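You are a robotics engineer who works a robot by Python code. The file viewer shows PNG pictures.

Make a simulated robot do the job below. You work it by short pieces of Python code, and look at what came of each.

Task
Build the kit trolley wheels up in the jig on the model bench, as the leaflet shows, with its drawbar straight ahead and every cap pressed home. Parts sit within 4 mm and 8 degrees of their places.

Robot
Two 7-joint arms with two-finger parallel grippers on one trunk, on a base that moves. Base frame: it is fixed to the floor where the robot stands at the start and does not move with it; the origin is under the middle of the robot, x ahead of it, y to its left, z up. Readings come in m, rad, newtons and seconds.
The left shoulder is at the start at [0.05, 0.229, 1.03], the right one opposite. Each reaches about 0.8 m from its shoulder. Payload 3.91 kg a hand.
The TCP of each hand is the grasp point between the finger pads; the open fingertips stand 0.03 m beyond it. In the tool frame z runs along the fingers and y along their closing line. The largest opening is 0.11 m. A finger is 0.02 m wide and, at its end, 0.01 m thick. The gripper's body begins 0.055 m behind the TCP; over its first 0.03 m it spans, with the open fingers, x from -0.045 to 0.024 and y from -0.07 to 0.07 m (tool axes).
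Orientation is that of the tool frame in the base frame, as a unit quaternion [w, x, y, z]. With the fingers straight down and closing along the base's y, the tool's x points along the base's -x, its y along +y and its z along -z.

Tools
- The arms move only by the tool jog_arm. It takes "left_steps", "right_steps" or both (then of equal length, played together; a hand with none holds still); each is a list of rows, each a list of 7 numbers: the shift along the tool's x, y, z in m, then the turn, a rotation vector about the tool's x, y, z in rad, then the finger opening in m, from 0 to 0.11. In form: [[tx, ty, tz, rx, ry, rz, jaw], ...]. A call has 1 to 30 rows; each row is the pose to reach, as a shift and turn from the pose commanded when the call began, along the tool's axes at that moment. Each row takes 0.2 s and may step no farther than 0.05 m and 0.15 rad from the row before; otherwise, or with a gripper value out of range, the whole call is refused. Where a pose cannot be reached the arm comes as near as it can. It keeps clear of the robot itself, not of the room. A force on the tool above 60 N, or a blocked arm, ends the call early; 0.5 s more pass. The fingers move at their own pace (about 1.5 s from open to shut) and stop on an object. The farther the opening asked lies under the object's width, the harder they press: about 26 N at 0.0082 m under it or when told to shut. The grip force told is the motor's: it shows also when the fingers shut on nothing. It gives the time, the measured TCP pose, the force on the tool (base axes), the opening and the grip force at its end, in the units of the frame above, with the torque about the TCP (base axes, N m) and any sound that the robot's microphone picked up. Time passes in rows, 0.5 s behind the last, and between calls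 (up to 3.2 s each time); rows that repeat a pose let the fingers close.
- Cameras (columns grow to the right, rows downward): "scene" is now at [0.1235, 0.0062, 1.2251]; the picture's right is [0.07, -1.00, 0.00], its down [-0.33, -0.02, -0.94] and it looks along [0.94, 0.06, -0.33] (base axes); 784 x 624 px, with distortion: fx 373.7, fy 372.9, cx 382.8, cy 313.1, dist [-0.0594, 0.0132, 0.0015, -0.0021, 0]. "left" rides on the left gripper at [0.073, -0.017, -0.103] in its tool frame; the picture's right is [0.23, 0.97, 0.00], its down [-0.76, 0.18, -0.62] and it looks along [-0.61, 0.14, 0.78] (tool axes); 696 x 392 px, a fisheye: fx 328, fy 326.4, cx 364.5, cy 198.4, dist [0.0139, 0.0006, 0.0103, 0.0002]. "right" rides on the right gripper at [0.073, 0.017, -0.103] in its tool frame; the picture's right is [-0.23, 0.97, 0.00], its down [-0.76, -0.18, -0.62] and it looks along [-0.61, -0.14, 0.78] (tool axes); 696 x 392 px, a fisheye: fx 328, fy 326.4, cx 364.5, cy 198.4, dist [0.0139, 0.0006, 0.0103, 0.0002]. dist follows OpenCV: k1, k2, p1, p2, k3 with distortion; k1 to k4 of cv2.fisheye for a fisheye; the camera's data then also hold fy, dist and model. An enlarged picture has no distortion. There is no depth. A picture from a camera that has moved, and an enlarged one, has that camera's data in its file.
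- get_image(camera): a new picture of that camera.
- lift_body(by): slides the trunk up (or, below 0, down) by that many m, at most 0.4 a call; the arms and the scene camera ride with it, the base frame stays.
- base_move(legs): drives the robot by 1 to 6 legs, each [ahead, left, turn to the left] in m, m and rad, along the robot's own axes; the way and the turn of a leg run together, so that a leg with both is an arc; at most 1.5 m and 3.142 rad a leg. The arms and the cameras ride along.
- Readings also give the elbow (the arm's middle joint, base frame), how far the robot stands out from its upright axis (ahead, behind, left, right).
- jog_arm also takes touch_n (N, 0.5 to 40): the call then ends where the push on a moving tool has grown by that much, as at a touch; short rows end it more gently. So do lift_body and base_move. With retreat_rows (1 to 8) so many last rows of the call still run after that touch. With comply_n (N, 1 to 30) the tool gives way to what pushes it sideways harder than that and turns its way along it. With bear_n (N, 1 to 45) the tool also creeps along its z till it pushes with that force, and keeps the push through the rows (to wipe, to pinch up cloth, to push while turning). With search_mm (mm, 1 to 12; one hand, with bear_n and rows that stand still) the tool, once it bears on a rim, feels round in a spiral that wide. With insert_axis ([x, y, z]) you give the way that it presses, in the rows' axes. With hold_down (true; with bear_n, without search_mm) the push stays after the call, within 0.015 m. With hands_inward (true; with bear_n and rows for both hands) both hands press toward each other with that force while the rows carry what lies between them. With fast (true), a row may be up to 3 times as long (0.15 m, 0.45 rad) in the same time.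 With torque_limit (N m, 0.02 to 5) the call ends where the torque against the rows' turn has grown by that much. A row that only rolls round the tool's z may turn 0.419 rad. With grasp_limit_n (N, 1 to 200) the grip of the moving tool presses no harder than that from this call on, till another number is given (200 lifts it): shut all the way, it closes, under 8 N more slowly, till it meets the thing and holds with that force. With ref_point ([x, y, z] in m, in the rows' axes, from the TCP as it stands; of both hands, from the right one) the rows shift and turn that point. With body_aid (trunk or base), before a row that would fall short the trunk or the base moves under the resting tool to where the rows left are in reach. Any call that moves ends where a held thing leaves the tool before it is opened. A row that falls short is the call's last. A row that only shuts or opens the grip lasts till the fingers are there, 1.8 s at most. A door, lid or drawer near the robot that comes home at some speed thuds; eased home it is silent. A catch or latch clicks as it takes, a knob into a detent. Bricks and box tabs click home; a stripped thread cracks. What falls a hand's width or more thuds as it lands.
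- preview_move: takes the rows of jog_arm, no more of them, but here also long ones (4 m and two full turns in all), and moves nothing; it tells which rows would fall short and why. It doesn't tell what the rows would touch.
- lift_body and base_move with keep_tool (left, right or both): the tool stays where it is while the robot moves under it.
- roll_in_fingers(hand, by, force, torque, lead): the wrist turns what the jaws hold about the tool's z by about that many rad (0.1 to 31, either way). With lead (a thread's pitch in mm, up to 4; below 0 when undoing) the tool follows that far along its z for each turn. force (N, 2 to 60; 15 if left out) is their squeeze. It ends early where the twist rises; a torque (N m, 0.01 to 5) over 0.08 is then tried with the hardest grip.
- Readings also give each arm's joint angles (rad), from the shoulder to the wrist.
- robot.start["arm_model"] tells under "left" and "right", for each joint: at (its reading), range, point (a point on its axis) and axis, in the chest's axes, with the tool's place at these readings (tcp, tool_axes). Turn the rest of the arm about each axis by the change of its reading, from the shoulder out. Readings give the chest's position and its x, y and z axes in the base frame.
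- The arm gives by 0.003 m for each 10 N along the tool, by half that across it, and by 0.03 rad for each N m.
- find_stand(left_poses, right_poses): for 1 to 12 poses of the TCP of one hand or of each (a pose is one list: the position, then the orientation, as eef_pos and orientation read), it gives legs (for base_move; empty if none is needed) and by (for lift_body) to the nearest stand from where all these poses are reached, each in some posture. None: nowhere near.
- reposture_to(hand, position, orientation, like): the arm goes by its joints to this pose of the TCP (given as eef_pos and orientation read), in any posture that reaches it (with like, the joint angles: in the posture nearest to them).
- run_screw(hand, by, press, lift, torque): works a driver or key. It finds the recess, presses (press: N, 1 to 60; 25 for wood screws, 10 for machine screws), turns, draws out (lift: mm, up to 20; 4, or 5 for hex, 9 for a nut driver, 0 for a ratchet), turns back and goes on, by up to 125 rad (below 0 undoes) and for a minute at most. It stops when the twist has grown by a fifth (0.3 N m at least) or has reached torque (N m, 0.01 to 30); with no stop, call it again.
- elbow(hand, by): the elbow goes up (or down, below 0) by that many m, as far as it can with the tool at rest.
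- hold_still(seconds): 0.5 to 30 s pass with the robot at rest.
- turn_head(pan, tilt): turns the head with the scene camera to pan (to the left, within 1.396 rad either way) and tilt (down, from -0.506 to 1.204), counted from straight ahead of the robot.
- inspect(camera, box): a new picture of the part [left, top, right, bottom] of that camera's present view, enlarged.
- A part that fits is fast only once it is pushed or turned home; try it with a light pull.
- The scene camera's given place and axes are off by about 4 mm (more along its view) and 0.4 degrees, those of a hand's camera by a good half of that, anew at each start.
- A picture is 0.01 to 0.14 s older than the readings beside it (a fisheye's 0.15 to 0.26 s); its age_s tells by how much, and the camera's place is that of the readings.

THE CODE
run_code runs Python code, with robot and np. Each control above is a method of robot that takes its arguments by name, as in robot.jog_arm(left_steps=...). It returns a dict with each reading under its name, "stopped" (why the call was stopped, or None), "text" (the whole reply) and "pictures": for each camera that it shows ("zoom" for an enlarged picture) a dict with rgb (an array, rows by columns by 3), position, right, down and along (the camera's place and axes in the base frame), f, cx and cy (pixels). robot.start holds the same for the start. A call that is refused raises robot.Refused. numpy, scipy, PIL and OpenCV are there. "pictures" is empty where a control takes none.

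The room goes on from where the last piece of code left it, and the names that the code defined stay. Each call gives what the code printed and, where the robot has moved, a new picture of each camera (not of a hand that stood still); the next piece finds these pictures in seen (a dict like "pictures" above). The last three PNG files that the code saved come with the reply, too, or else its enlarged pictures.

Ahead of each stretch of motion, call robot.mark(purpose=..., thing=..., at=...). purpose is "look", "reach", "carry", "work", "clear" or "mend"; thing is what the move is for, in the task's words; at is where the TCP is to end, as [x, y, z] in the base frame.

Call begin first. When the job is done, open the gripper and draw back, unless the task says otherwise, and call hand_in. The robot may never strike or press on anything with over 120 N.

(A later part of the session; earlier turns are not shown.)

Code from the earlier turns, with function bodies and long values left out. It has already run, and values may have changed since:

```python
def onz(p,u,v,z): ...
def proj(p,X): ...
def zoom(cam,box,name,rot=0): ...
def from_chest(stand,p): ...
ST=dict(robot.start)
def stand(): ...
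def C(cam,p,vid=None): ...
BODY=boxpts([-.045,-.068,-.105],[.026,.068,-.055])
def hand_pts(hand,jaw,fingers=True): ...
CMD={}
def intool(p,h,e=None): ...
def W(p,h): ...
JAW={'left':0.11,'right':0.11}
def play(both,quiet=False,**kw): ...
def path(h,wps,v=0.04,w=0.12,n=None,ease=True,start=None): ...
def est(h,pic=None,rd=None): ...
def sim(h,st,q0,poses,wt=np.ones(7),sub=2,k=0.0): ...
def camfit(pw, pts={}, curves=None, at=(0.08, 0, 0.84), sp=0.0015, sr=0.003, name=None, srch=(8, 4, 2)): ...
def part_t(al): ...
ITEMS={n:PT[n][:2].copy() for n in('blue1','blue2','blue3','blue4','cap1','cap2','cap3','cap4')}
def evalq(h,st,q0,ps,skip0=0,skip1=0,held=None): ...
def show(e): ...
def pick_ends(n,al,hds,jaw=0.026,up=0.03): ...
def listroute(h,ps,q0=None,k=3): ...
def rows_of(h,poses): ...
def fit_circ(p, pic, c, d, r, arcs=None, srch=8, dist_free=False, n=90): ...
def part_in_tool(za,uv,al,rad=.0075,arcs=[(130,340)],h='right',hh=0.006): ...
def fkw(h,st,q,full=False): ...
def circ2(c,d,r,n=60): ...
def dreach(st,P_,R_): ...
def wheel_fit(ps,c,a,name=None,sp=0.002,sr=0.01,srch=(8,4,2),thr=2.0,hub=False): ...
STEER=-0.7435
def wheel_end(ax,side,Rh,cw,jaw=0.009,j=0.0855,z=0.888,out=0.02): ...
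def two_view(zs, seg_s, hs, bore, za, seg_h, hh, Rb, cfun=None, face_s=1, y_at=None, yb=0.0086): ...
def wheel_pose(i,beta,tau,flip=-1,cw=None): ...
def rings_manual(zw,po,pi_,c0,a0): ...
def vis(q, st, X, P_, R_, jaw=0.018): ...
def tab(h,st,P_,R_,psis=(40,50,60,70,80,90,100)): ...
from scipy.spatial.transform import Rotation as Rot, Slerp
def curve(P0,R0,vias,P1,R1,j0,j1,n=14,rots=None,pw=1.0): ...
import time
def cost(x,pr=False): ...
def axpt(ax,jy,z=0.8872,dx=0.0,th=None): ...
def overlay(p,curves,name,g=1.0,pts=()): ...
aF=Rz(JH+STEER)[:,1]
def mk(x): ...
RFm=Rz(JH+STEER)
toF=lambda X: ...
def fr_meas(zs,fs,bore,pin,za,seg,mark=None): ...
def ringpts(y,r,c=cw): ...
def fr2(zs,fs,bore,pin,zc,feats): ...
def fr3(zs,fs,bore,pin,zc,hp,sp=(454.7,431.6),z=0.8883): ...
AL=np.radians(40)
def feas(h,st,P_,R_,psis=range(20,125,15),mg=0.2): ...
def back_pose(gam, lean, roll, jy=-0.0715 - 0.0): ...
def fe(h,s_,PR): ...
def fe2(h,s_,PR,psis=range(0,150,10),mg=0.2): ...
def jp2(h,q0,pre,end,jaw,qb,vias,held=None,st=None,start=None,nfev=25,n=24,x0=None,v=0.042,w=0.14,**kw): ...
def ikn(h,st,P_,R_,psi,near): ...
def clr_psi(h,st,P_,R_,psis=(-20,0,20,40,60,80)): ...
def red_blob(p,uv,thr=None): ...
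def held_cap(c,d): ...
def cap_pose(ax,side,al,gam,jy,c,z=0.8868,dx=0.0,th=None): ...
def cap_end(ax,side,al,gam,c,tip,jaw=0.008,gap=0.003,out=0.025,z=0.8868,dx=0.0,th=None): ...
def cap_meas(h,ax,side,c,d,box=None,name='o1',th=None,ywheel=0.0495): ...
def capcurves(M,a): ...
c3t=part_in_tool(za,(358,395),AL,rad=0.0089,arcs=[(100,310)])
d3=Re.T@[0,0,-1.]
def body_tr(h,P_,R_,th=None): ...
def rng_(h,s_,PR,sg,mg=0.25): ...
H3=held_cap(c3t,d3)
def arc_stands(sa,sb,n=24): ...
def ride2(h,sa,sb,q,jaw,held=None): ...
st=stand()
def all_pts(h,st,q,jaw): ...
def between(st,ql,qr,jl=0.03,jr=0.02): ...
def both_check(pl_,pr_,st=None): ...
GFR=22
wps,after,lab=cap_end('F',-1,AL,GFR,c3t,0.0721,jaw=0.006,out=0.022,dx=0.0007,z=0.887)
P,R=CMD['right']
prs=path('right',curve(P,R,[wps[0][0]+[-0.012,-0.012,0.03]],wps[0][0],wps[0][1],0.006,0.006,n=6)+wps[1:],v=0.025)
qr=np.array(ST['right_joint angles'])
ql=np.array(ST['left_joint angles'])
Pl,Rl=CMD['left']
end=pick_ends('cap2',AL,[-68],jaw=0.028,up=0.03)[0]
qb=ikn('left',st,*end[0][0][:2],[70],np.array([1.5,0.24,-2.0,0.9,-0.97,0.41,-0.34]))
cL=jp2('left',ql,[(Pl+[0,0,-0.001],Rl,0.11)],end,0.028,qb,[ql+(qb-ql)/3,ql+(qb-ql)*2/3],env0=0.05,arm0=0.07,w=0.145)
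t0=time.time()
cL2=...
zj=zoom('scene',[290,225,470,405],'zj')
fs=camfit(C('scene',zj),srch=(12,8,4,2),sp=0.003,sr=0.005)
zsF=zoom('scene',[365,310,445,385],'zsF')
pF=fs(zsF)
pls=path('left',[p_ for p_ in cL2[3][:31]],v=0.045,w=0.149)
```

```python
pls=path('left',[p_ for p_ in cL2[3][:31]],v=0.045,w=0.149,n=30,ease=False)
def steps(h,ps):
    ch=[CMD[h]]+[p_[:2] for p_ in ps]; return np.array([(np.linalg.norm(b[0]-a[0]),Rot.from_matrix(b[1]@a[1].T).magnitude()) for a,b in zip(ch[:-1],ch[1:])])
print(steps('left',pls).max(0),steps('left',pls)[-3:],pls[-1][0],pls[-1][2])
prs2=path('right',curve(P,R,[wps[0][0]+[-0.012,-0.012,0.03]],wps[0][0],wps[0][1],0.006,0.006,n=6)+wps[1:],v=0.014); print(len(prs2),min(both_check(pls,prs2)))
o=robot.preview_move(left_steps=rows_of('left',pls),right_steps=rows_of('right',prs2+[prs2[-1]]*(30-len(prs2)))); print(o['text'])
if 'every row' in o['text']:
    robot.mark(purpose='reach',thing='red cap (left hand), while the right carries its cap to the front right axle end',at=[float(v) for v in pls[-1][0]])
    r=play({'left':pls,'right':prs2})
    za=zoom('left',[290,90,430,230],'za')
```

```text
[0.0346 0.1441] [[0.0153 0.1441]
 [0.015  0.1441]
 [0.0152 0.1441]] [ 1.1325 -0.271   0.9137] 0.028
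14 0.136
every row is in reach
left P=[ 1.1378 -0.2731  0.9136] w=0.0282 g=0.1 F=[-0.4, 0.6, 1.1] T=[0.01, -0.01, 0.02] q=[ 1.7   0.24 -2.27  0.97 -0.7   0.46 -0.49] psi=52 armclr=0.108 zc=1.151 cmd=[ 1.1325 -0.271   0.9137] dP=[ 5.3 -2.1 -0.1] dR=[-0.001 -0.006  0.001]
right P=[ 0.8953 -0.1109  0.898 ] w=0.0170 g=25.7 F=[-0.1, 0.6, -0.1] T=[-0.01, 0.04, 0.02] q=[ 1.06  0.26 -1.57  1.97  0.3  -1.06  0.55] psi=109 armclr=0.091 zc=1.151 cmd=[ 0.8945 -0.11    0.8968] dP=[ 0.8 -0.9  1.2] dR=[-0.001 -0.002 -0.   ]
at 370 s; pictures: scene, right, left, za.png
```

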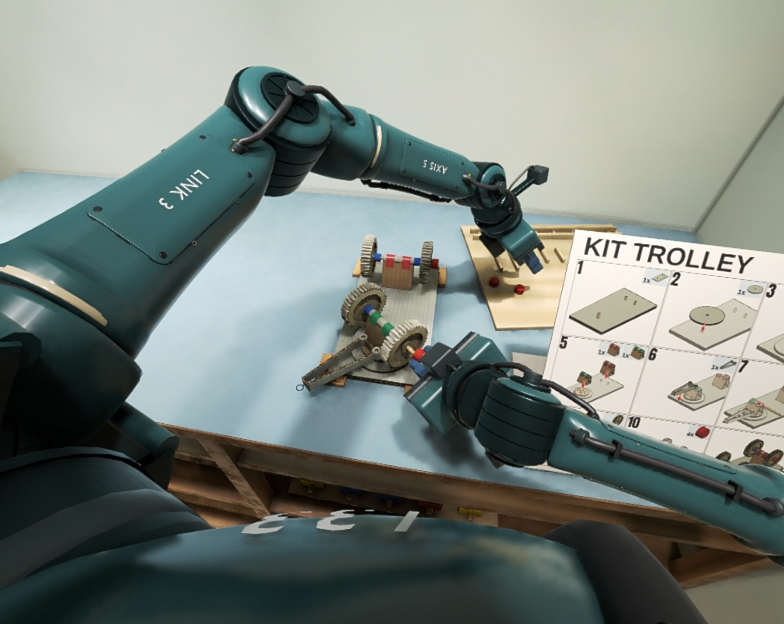

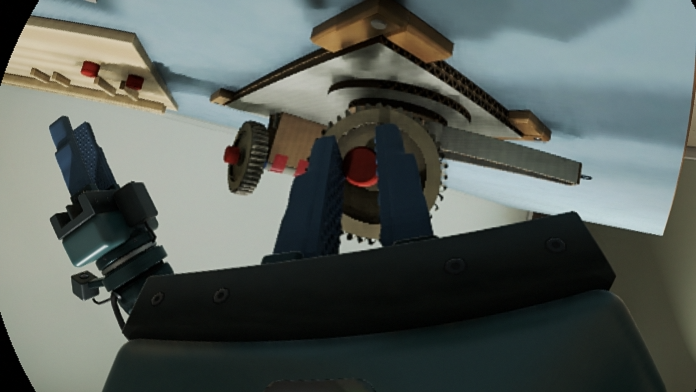

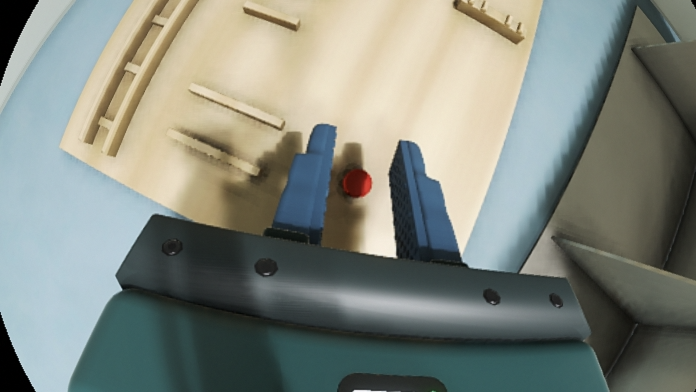

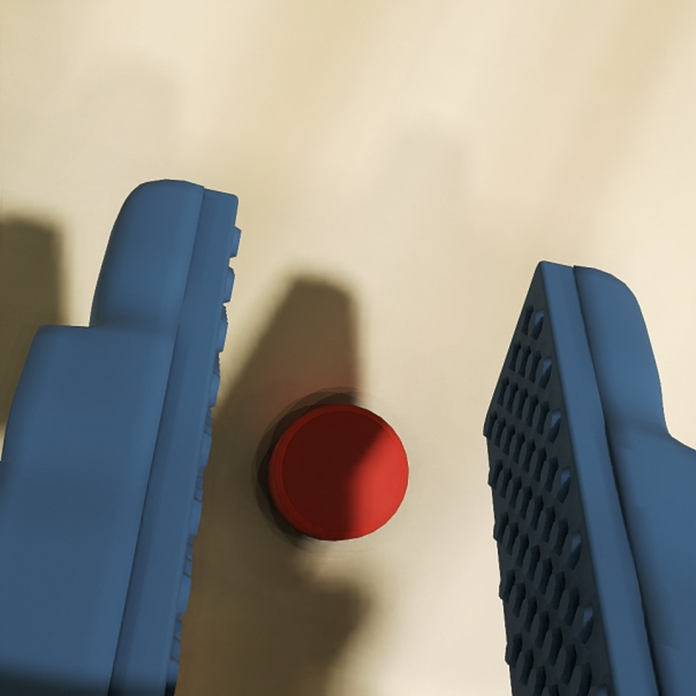

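```python
pt=intool(za,'left'); w2=0.0282/2
print('left cam: model',np.round(proj(pt,np.array([[0.01,w2,0.03],[-0.01,w2,0.03],[0.01,-w2,0.03]])),1).tolist(),'seen',[(541,262),(484,432),(238,195)])
zr=zoom('right',[310,110,410,210],'zr'); pt2=intool(zr,'right'); w2=0.0085
print('right cam: model',np.round(proj(pt2,np.array([[0.01,-w2,0.03],[-0.01,-w2,0.03],[0.01,w2,0.03]])),1).tolist(),'seen',[(176,186),(247,455),(455,123)])
pw=W(za,'left'); c=onz(pw,343,472,0.8406); cn,rn,e=fit_circ(pw,za,c,np.array([0,0,1.]),0.0088,[(260,90)]); print(c,cn,rn,e,ITEMS['cap2'])
c3b=part_in_tool(zr,(358,395),AL,rad=0.0089,arcs=[(100,310)])
off=cap_meas('right','F',-1,c3t,d3,name='o1')
zs=zoom('scene',[365,310,445,385],'zs')
```

```text
left cam: model [[538.4, 253.1], [482.0, 422.7], [246.6, 191.3]] seen [(541, 262), (484, 432), (238, 195)]
right cam: model [[178.0, 174.6], [256.2, 420.5], [428.0, 121.3]] seen [(176, 186), (247, 455), (455, 123)]
[ 1.1357 -0.2823  0.8406] [ 1.1359 -0.2822  0.8406] 0.008850235420807661 0.044882062477957035 [ 1.1368 -0.2818]
face [-0.0031  0.0008  0.0196] err 0.26 centre [-0.007   0.0008  0.0242] nominal [-0.0068  0.      0.0262]
fit [-0.59  0.24 -2.37 -2.42  3.02 -2.01] n 90 med 0.51 in<1px 75 pts []
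mouth - wheel face centre (dx,dy,dz) mm [  2.91 -15.3   -0.08] wheel axis [-0.002  1.    -0.004] cap axis [-0.004  1.    -0.004] kin mouth [ 0.002  -0.0752  0.8882]
at 370 s; pictures: za.png, o1.png, zs.png
```

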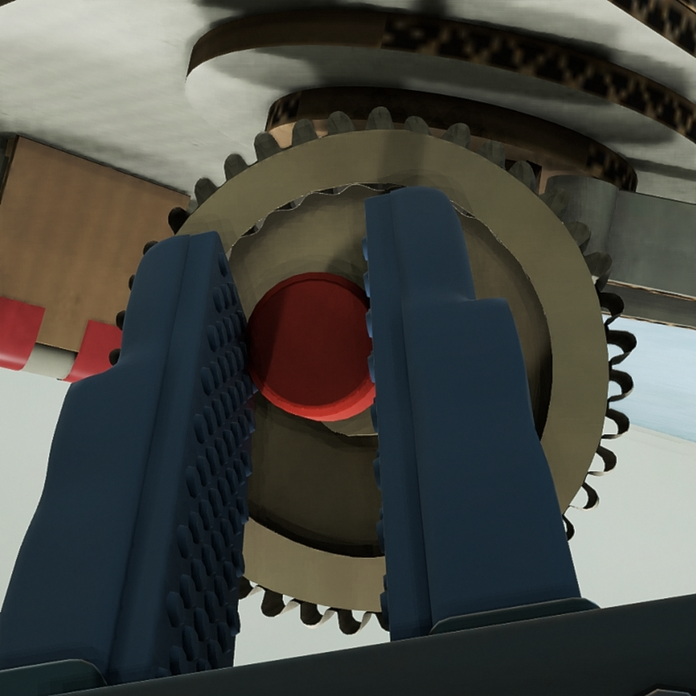

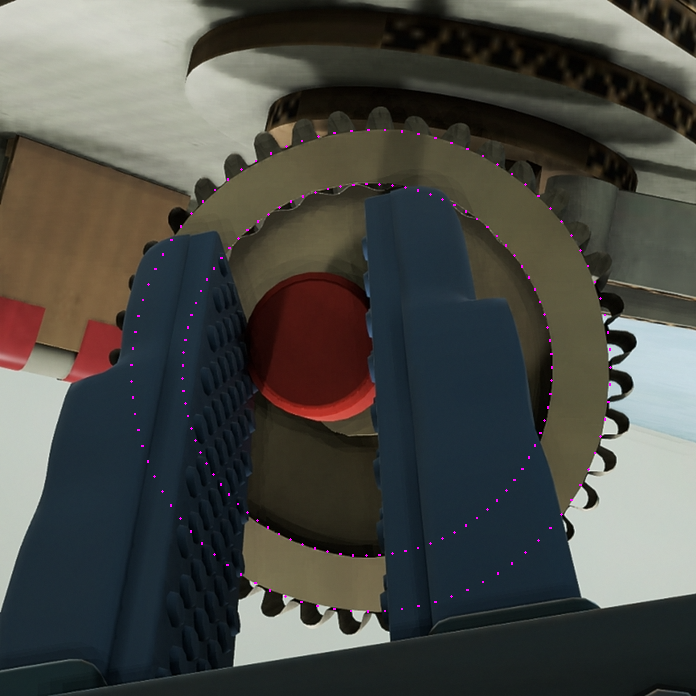

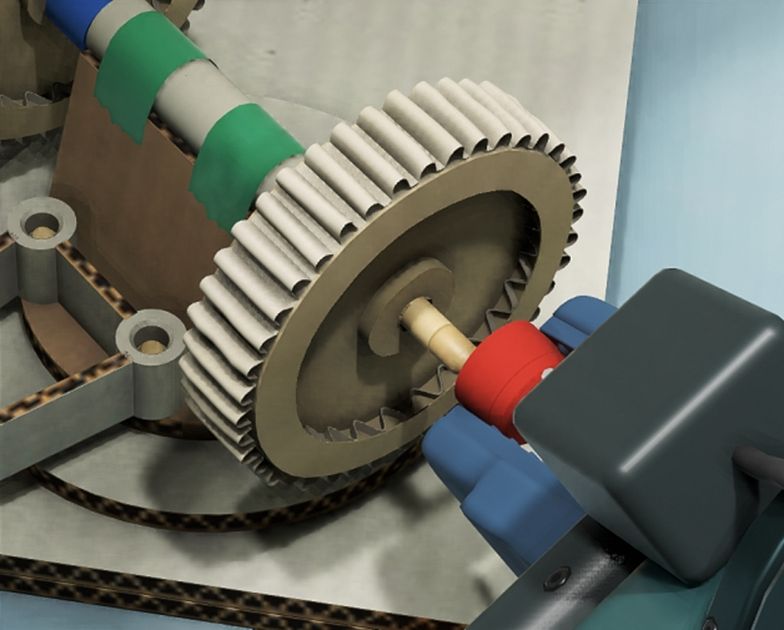

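```python
Pe,Re=est('left',seen['left']); Pe2,Re2=est('left',zoom('left',[290,90,430,230],'zx'))
CMD['left']=((Pe+Pe2)/2,Rot.from_matrix([Re,Re2,CMD['left'][1]]).mean().as_matrix()); Pl,Rl=CMD['left']
Pg=np.array([cn[0],cn[1],0.8286+0.006+0.0009])-Rl@part_t(AL); print(Pg-Pl)
pl_=path('left',[(Pg+[0,0,0.014],Rl,0.028,0.012),(Pg,Rl,0.028,0.005)])
P,R=CMD['right']; Pn=P+RFm@[-0.0026,0.0022,0.0004]
pr_=path('right',[(Pn,R,0.006)],n=4)
robot.mark(purpose='reach',thing='red cap (left hand), while the right lines its cap up',at=[float(v) for v in Pg])
r=play({'left':pl_,'right':pr_})
off=cap_meas('right','F',-1,c3t,d3,name=None)
zs=zoom('scene',[365,310,445,385],'zs')
za=zoom('left',[315,115,415,215],'zl')
```

```text
[-0.0064  0.0018 -0.0537]
left P=[ 1.1293 -0.2706  0.858 ] w=0.0282 g=0.0 F=[-0.4, 0.6, 0.4] T=[-0.01, 0.0, -0.02] q=[ 1.6   0.23 -2.27  0.94 -0.73  0.38 -0.52] psi=54 armclr=0.096 zc=1.151 cmd=[ 1.1315 -0.2714  0.8599] dP=[-2.2  0.8 -1.9] dR=[-0.    -0.002  0.001]
right P=[ 0.8947 -0.1085  0.8982] w=0.0170 g=25.6 F=[-0.2, -1.0, 0.7] T=[-0.01, 0.05, -0.02] q=[ 1.05  0.24 -1.58  1.96  0.29 -1.06  0.55] psi=110 armclr=0.092 zc=1.151 cmd=[ 0.8943 -0.1066  0.8972] dP=[ 0.4 -1.9  1. ] dR=[-0.001 -0.002 -0.   ]
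fit [ 1.17  0.05 -1.85  0.66  0.09  0.55] n 102 med 0.55 in<1px 86 pts []
mouth - wheel face centre (dx,dy,dz) mm [ -0.07 -12.86   1.15] wheel axis [0.001 1.    0.   ] cap axis [-0.004  1.    -0.003] kin mouth [-0.0002 -0.0735  0.8879]
at 372 s; pictures: scene, right, left, za.png, zs.png, zl.png
```

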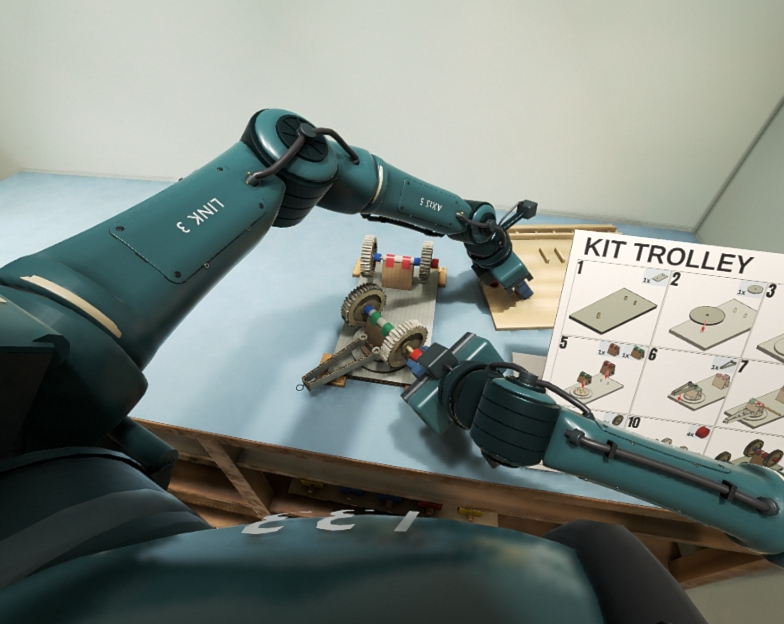

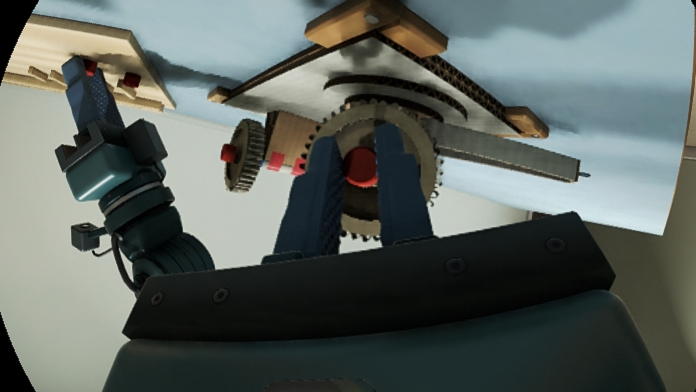

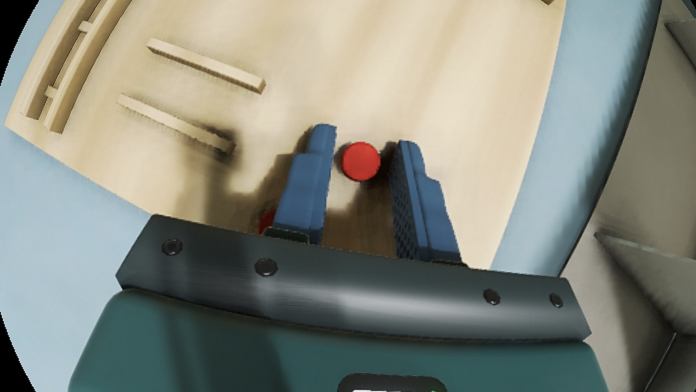

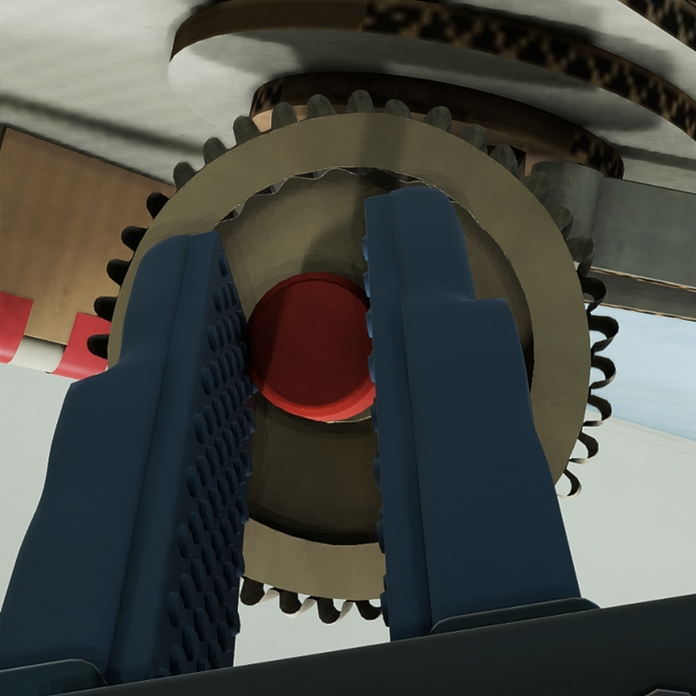

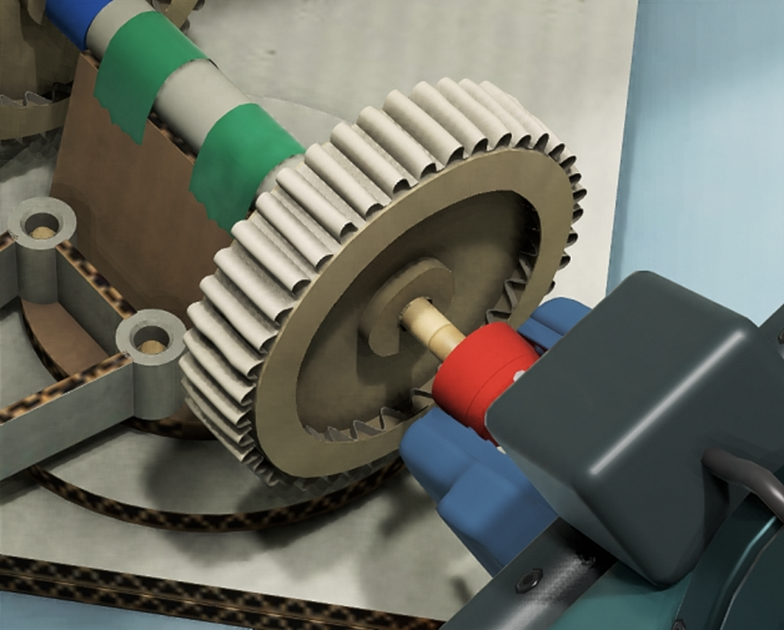

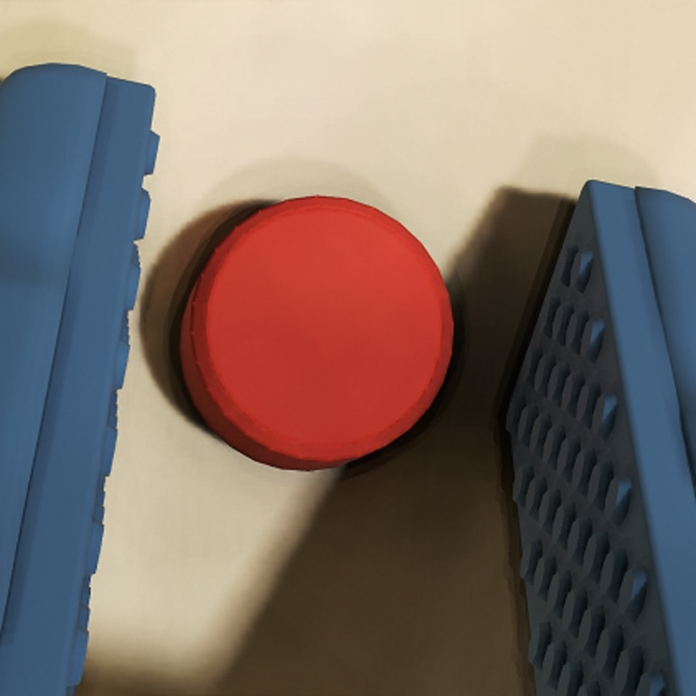

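```python
c_open=part_in_tool(za,(322,326),AL,rad=0.0089,arcs=[(230,70)],h='left')
Pe,Re=est('left',za); ee=np.array([np.cos(AL),0,np.sin(AL)]); print('corner z',(Pe+Re@[-0.01,0,0.03])[2],'across',(c_open-part_t(AL))@ee)
if abs(c_open[1])<0.0028 and abs((c_open-part_t(AL))@ee)<0.003:
    P,R=CMD['right']; Pn=P+RFm@[-0.0001,0.0085,-0.0002]
    pr_=path('right',[(Pn,R,0.006,0.0015)]); Pl,Rl=CMD['left']
    robot.mark(purpose='carry',thing='red cap onto the front right axle end',at=[float(v) for v in Pn])
    r=play({'right':pr_,'left':[(Pl,Rl,0.006)]*len(pr_)})
    zs=zoom('scene',[335,275,445,385],'zs'); za=zoom('left',[315,115,415,215],'zl')
```

```text
face [-0.0026 -0.0009  0.0242] err 0.25 centre [-0.0064 -0.0009  0.0288] nominal [-0.0068  0.      0.0262]
corner z 0.8286883000776161 across 0.0019795400819171455
right P=[ 0.9007 -0.1014  0.8964] w=0.0170 g=26.6 F=[-0.2, 0.0, -0.5] T=[0.0, -0.02, -0.02] q=[ 1.05  0.22 -1.57  1.93  0.3  -1.06  0.55] psi=110 armclr=0.089 zc=1.151 cmd=[ 0.9004 -0.1007  0.897 ] dP=[ 0.3 -0.7 -0.6] dR=[-0.002 -0.001  0.001]
left P=[ 1.1293 -0.2706  0.858 ] w=0.0166 g=26.4 F=[-0.4, 0.3, -0.4] T=[0.04, -0.02, 0.01] q=[ 1.6   0.23 -2.27  0.94 -0.73  0.38 -0.52] psi=54 armclr=0.095 zc=1.151 cmd=[ 1.1315 -0.2714  0.8599] dP=[-2.2  0.8 -1.9] dR=[ 0.001 -0.003  0.002]
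at 375 s; pictures: scene, right, left, zs.png, zl.png
```

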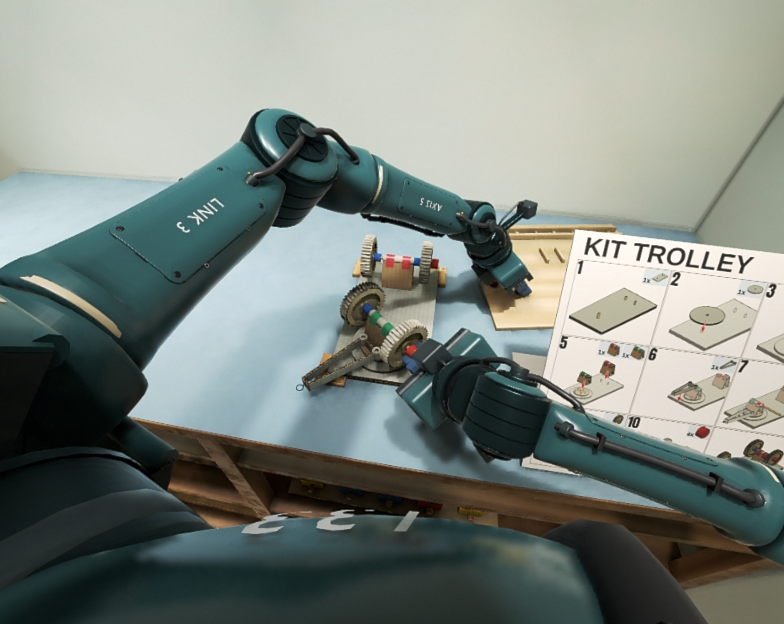

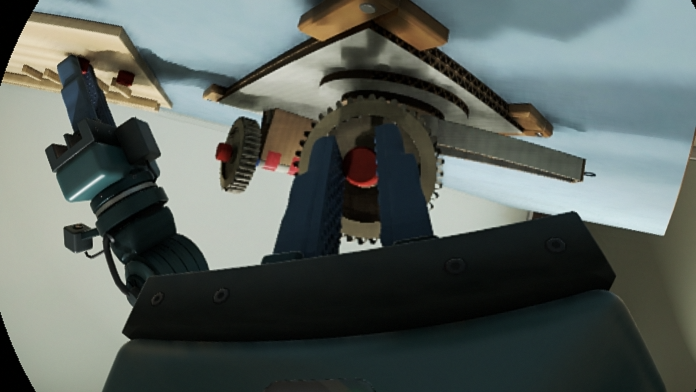

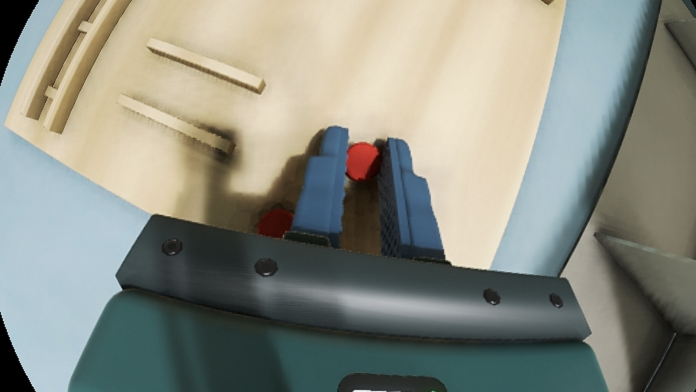

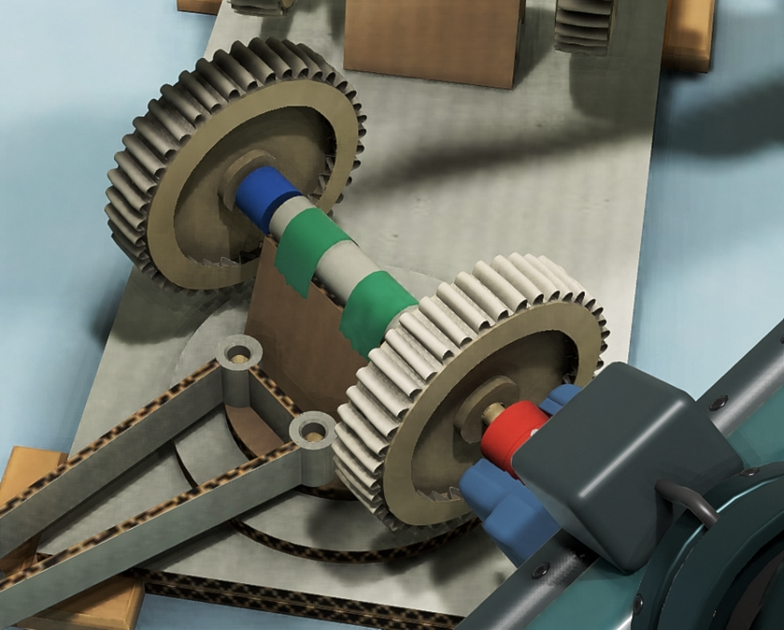

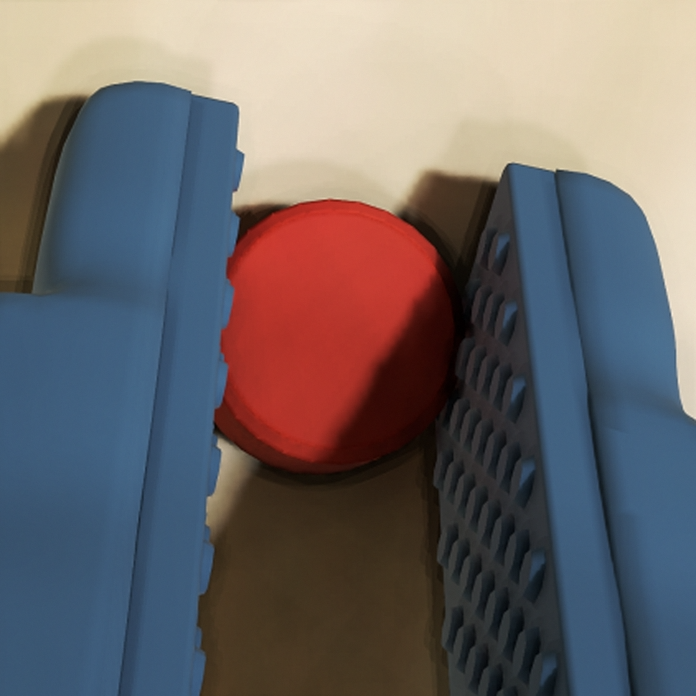

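```python
c2t=part_in_tool(za,(331,329),AL,rad=0.0089,arcs=[(230,70)],h='left'); Pe,Re=est('left',za); d2=Re.T@[0,0,-1.]; print(d2); ITEMS.pop('cap2'); H2=held_cap(c2t,d2)
zj=zoom('scene',[290,225,470,405],'zj'); fs=camfit(C('scene',zj),srch=(12,8,4,2),sp=0.003,sr=0.005); p=fs(zs); p['rgb']=zs['rgb']
cFL,aFL=wheel_fit([p],axpt('F',0.051,0.8865),aF,name='o1',sp=0.002,sr=0.01); print(toF(cFL),aFL@RFm)
cFR,aFR=wheel_fit([p],axpt('F',-0.049,0.8865),aF,sp=0.002,sr=0.01); print(toF(cFR),aFR@RFm)
st=stand(); Pl,Rl=CMD['left']; ql=np.array(ST['left_joint angles']); JAW['left']=0.006
GFL=30; end=cap_end('F',1,AL,GFL,c2t,0.0705,jaw=0.006,out=0.02,dx=0.0003,z=0.887)
pre=[(Pl+[0,0,0.015],Rl,0.006,0.015),(Pl+[0,0.005,0.05],Rl,0.006)]
qb=ikn('left',st,*end[0][0][:2],[65],np.array([1.6,1.0,-2.2,1.19,-0.23,1.23,0.49])); print(qb); t0=time.time()
cF=jp2('left',ql,pre,end,0.006,qb,[[1.8,0.45,-2.1,1.2,-0.6,0.7,-0.2],[1.8,0.8,-2.1,1.2,-0.4,1.0,0.2]],held=H2,env0=0.04,jm0=0.25); print(time.time()-t0)
listroute('left',cF[3],k=2); print(both_check(cF[3],[(*CMD['right'],0.006)]))
```

```text
face [-0.0026 -0.      0.0241] err 0.27 centre [-0.0064 -0.      0.0287] nominal [-0.0068  0.      0.0262]
[-0.6437  0.0056  0.7653]
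fit [-2.41 -0.01  2.56 -2.37 -8.57 -0.75] n 209 med 0.15 in<1px 193 pts []
fit [  1.12   0.52  -0.16  -3.95   4.19 -14.93] n 129 med 0.40 in<1px 111 pts []
[0.0004 0.0522 0.8863] [ 0.0149  0.9999 -0.0058]
fit [-0.09 -0.45  0.62 -5.47  5.82 -7.43] n 125 med 0.42 in<1px 103 pts []
[ 0.0003 -0.0494  0.8871] [ 0.0074  0.9999 -0.008 ]
[ 1.5501  1.0429 -2.0611  1.1351 -0.3136  1.3056  0.5419]
jroute cost 0.56 env 0.026 arm 0.107 len 0.41 qend [ 1.71  0.98 -2.36  1.13 -0.12  1.28  0.43]
   ('F', 1, 30) score 23.6 n=22 arm=0.098 armend=0.312 env=0.031 err=0.0 jm=0.182 jmend=0.182 dq=0.098 psi=55.108 q=[ 1.749  1.008 -2.384  1.297 -0.136  1.158  0.462] q4=0.914 q6=1.158
32.5706102848053
0 [ 1.131 -0.271  0.867] z [ 0.24 -0.6  -0.76] q [ 1.6   0.22 -2.25  0.91 -0.72  0.41 -0.53] psi 54 arm 0.098 env 0.007
2 [ 1.129 -0.256  0.924] z [ 0.2  -0.6  -0.77] q [ 1.74  0.3  -2.25  1.03 -0.68  0.51 -0.46] psi 54 arm 0.120 env 0.050
4 [ 1.129 -0.213  0.955] z [ 0.08 -0.62 -0.78] q [ 1.78  0.42 -2.2   1.06 -0.56  0.69 -0.39] psi 57 arm 0.171 env 0.040
6 [ 1.128 -0.165  0.977] z [-0.03 -0.66 -0.75] q [ 1.8   0.55 -2.17  1.07 -0.45  0.85 -0.31] psi 61 arm 0.226 env 0.051
8 [ 1.124 -0.117  0.994] z [-0.12 -0.72 -0.68] q [ 1.81  0.67 -2.16  1.08 -0.34  1.   -0.21] psi 63 arm 0.253 env 0.044
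10 [ 1.117 -0.067  1.004] z [-0.19 -0.78 -0.6 ] q [ 1.81  0.79 -2.16  1.08 -0.24  1.13 -0.1 ] psi 65 arm 0.251 env 0.054
12 [ 1.106 -0.02   1.001] z [-0.24 -0.82 -0.52] q [ 1.8   0.9  -2.18  1.09 -0.15  1.24  0.03] psi 64 arm 0.256 env 0.056
14 [1.091 0.018 0.978] z [-0.27 -0.83 -0.48] q [ 1.77  0.97 -2.24  1.1  -0.1   1.3   0.19] psi 62 arm 0.267 env 0.042
16 [1.071 0.043 0.933] z [-0.31 -0.8  -0.52] q [ 1.73  0.99 -2.32  1.12 -0.09  1.3   0.35] psi 57 arm 0.281 env 0.032
18 [1.052 0.045 0.9  ] z [-0.34 -0.76 -0.56] q [ 1.72  0.99 -2.37  1.18 -0.12  1.25  0.43] psi 54 arm 0.295 env 0.016
20 [1.045 0.038 0.899] z [-0.34 -0.76 -0.56] q [ 1.73  0.99 -2.38  1.22 -0.12  1.21  0.44] psi 54 arm 0.302 env 0.006
21 [1.044 0.037 0.899] z [-0.34 -0.76 -0.56] q [ 1.73  1.   -2.38  1.23 -0.12  1.21  0.44] psi 54 arm 0.303 env 0.005
[0.099, 0.139, 0.155, 0.164, 0.19, 0.2, 0.195, 0.185, 0.168, 0.152, 0.142]
at 375 s; pictures: zj.png, o1.png
```

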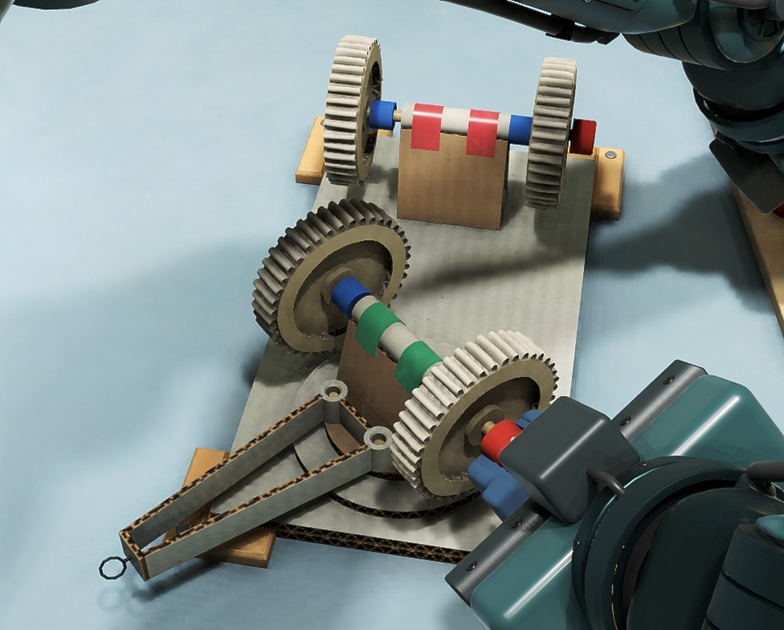

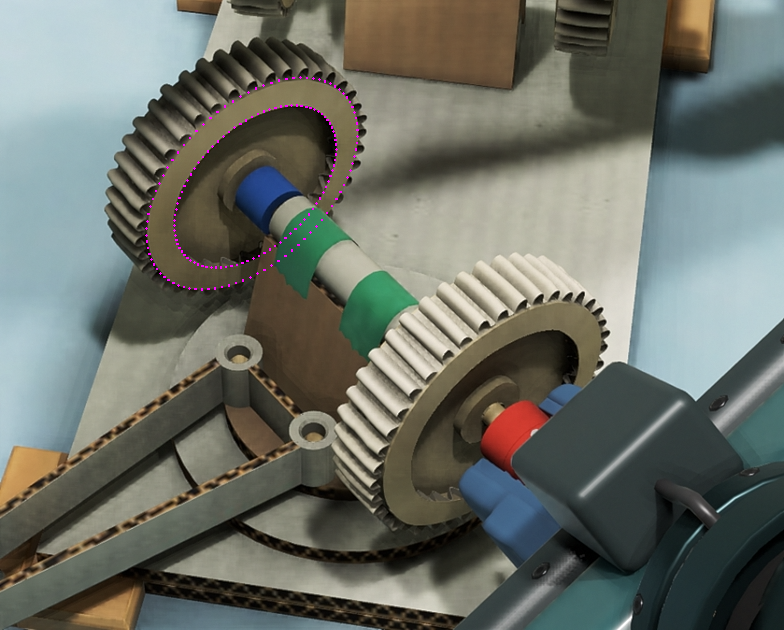

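```python
zs=zoom('scene',[390,335,430,370],'zs')
qend=sim('left',st,ql,cF[3])[-1,:7]
sw=[(*cap_pose('F',1,AL,GFL,0.0655,c2t,th=t),0.006) for t in np.linspace(STEER,0,12)]
o=sim('left',st,qend,sw)
for p_,o_ in zip(sw,o): print(np.round(p_[0],3),np.round(o_,2))
print([round(1000*body_tr('left',*p_[:2],th=t)) for p_,t in zip(sw,np.linspace(STEER,0,12))])
```

```text
[1.034 0.028 0.899] [ 1.75  1.01 -2.38  1.3  -0.14  1.16  0.46 55.07  0.31  0.25  0.  ]
[1.029 0.032 0.899] [ 1.78  1.06 -2.4   1.37 -0.14  1.08  0.49 56.19  0.33  0.25  0.  ]
[1.024 0.036 0.899] [ 1.81  1.12 -2.42  1.45 -0.15  1.    0.53 57.4   0.34  0.26  0.  ]
[1.019 0.039 0.899] [ 1.84  1.17 -2.44  1.52 -0.17  0.93  0.56 58.69  0.36  0.26  0.  ]
[1.013 0.042 0.899] [ 1.88  1.22 -2.46  1.59 -0.19  0.85  0.6  60.06  0.38  0.26  0.  ]
[1.008 0.045 0.899] [ 1.91  1.27 -2.48  1.66 -0.21  0.77  0.65 61.53  0.39  0.26  0.  ]
[1.002 0.047 0.899] [ 1.95  1.33 -2.51  1.73 -0.25  0.69  0.7  63.11  0.4   0.27  0.  ]
[0.996 0.049 0.899] [ 1.99  1.38 -2.55  1.79 -0.3   0.61  0.76 64.81  0.4   0.27  0.  ]
[0.99  0.05  0.899] [ 2.03  1.44 -2.57  1.86 -0.37  0.54  0.85 66.98  0.4   0.27  0.  ]
[0.984 0.051 0.899] [ 2.04  1.49 -2.57  1.92 -0.48  0.46  0.96 69.45  0.4   0.27  0.  ]
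[0.978 0.052 0.899] [ 2.05  1.55 -2.57  1.98 -0.62  0.39  1.11 71.77  0.4   0.27  0.  ]
[0.972 0.052 0.899] [ 2.05  1.6  -2.56  2.05 -0.81  0.33  1.3  73.83  0.39  0.27  0.  ]
[31, 37, 37, 37, 37, 37, 37, 37, 37, 37, 37, 37]
at 375 s; pictures: zs.png
```

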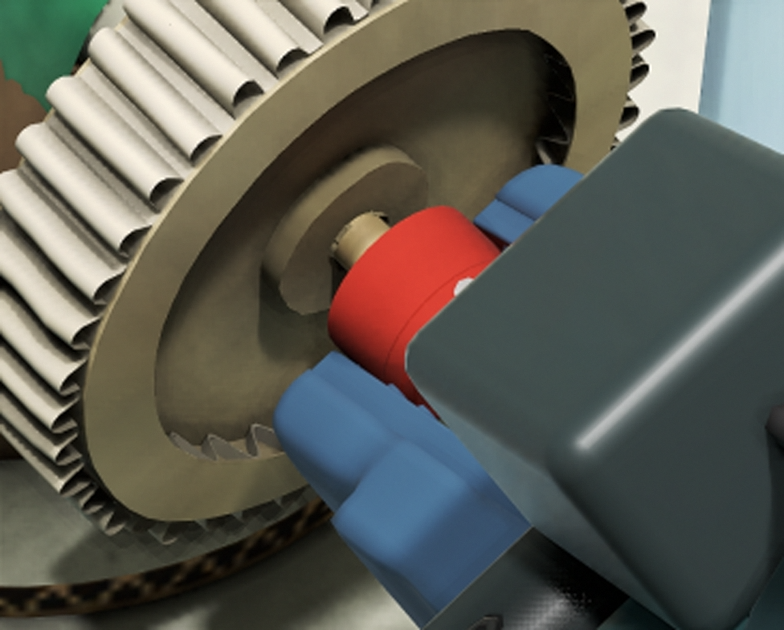

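```python
for g1 in (10,-5):
    T=np.linspace(0,1,9); sw=[(*cap_pose('F',1,AL,GFL+(g1-GFL)*t,0.0655,c2t,th=STEER*(1-t)),0.006) for t in T]
    o=sim('left',st,qend,sw); print(g1,np.round(o[-1],2),'min q3 %.2f'%o[:,2].min(),[round(1000*body_tr('left',*p_[:2],th=STEER*(1-t))) for p_,t in zip(sw,T)])
qb=ikn('left',st,*end[0][0][:2],[80],np.array([1.3,1.0,-1.6,1.19,-0.5,1.3,0.6])); t0=time.time()
cF2=jp2('left',ql,pre,end,0.006,qb,[[1.7,0.5,-1.9,1.2,-0.7,0.8,-0.2],[1.6,0.85,-1.7,1.2,-0.5,1.1,0.3]],held=H2,env0=0.04,jm0=0.55); print(time.time()-t0)
listroute('left',cF2[3],k=3)
```

```text
10 [ 2.09  1.46 -2.57  1.91 -0.66  0.58  1.52 70.26  0.39  0.27  0.  ] min q3 -2.57 [31, 39, 40, 41, 42, 43, 44, 45, 46]
-5 [ 2.05  1.33 -2.57  1.77 -0.47  0.77  1.59 64.7   0.39  0.27  0.  ] min q3 -2.57 [31, 37, 42, 43, 45, 47, 49, 50, 52]
jroute cost 1.11 env 0.026 arm 0.107 len 0.50 qend [ 1.55  1.04 -2.07  1.13 -0.31  1.31  0.54]
   ('F', 1, 30) score 31.3 n=26 arm=0.098 armend=0.312 env=0.027 err=0.0 jm=0.297 jmend=0.465 dq=0.103 psi=65.26 q=[ 1.586  1.073 -2.1    1.297 -0.321  1.183  0.576] q4=0.914 q6=1.183
30.878650903701782
0 [ 1.131 -0.271  0.867] z [ 0.24 -0.6  -0.76] q [ 1.6   0.22 -2.25  0.91 -0.72  0.41 -0.53] psi 54 arm 0.098 env 0.007
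3 [ 1.131 -0.275  0.929] z [ 0.2  -0.69 -0.7 ] q [ 1.67  0.31 -2.15  0.99 -0.62  0.46 -0.48] psi 60 arm 0.119 env 0.050
6 [ 1.141 -0.267  0.969] z [ 0.13 -0.83 -0.54] q [ 1.59  0.42 -1.94  0.97 -0.43  0.54 -0.46] psi 71 arm 0.160 env 0.042
9 [ 1.156 -0.226  1.011] z [ 0.09 -0.93 -0.36] q [ 1.53  0.55 -1.77  0.97 -0.24  0.66 -0.39] psi 80 arm 0.219 env 0.039
12 [ 1.163 -0.155  1.047] z [ 0.04 -0.98 -0.18] q [ 1.5   0.72 -1.69  1.   -0.05  0.85 -0.22] psi 83 arm 0.245 env 0.179
15 [ 1.138 -0.067  1.043] z [-0.08 -0.99 -0.13] q [ 1.5   0.91 -1.74  1.05  0.04  1.1   0.06] psi 80 arm 0.253 env 0.205
18 [ 1.096 -0.003  0.983] z [-0.22 -0.93 -0.3 ] q [ 1.53  1.01 -1.9   1.11 -0.07  1.26  0.33] psi 72 arm 0.273 env 0.044
21 [1.059 0.05  0.904] z [-0.33 -0.76 -0.55] q [ 1.57  1.04 -2.09  1.14 -0.29  1.3   0.53] psi 64 arm 0.289 env 0.025
24 [1.045 0.038 0.899] z [-0.34 -0.76 -0.56] q [ 1.57  1.06 -2.1   1.22 -0.31  1.23  0.55] psi 65 arm 0.302 env 0.006
25 [1.044 0.037 0.899] z [-0.34 -0.76 -0.56] q [ 1.57  1.06 -2.1   1.23 -0.31  1.23  0.55] psi 65 arm 0.303 env 0.005
at 375 s; pictures: none, as the robot has not moved
```

```python
pl_=cF[3]; P,R=CMD['right']; Pn=P+RFm@[0.0,0.004,0.0]
pr_=path('right',[(Pn,R,0.006)],n=6); print(robot.preview_move(left_steps=rows_of('left',pl_))['text'])
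robot.mark(purpose='carry',thing='red cap for the front left axle end',at=[float(v) for v in pl_[-1][0]])
r=play({'left':pl_,'right':pr_})
zs=zoom('scene',[315,255,445,385],'zs')
zc=zoom('left',[315,115,415,215],'zc'); c2b=part_in_tool(zc,(331,329),AL,rad=0.0089,arcs=[(230,70)],h='left')
off=cap_meas('left','F',1,c2t,d2,box=[270,75,450,255],ywheel=0.055)
```

```text
every row is in reach
left P=[1.043  0.0396 0.899 ] w=0.0166 g=25.6 F=[-0.1, -0.3, 0.5] T=[-0.01, -0.03, -0.01] q=[ 1.65  1.07 -2.19  1.26 -0.27  1.22  0.54] psi=62 armclr=0.304 zc=1.146 cmd=[1.0442 0.0373 0.8987] dP=[-1.2  2.3  0.3] dR=[ 0.004  0.002 -0.   ]
    heard: snap
right P=[ 0.9042 -0.0975  0.8976] w=0.0170 g=26.5 F=[-0.3, -0.2, -0.7] T=[-0.02, 0.03, 0.0] q=[ 1.07  0.21 -1.57  1.93  0.32 -1.07  0.55] psi=110 armclr=0.086 zc=1.146 cmd=[ 0.9033 -0.0979  0.897 ] dP=[0.9 0.4 0.6] dR=[-0.002 -0.001  0.001]
    heard: snap
face [-0.0024 -0.0001  0.0238] err 0.31 centre [-0.0062 -0.0001  0.0284] nominal [-0.0068  0.      0.0262]
fit [-1.09  1.01 -1.   -3.62 -1.3  -2.48] n 49 med 0.48 in<1px 41 pts []
mouth - wheel face centre (dx,dy,dz) mm [-2.39 10.38 -1.11] wheel axis [ 0.003 -1.     0.003] cap axis [ 0.005 -1.     0.002] kin mouth [-0.0023  0.0744  0.8871]
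at 379 s; pictures: scene, left, zc.png, za.png, o1.png
```

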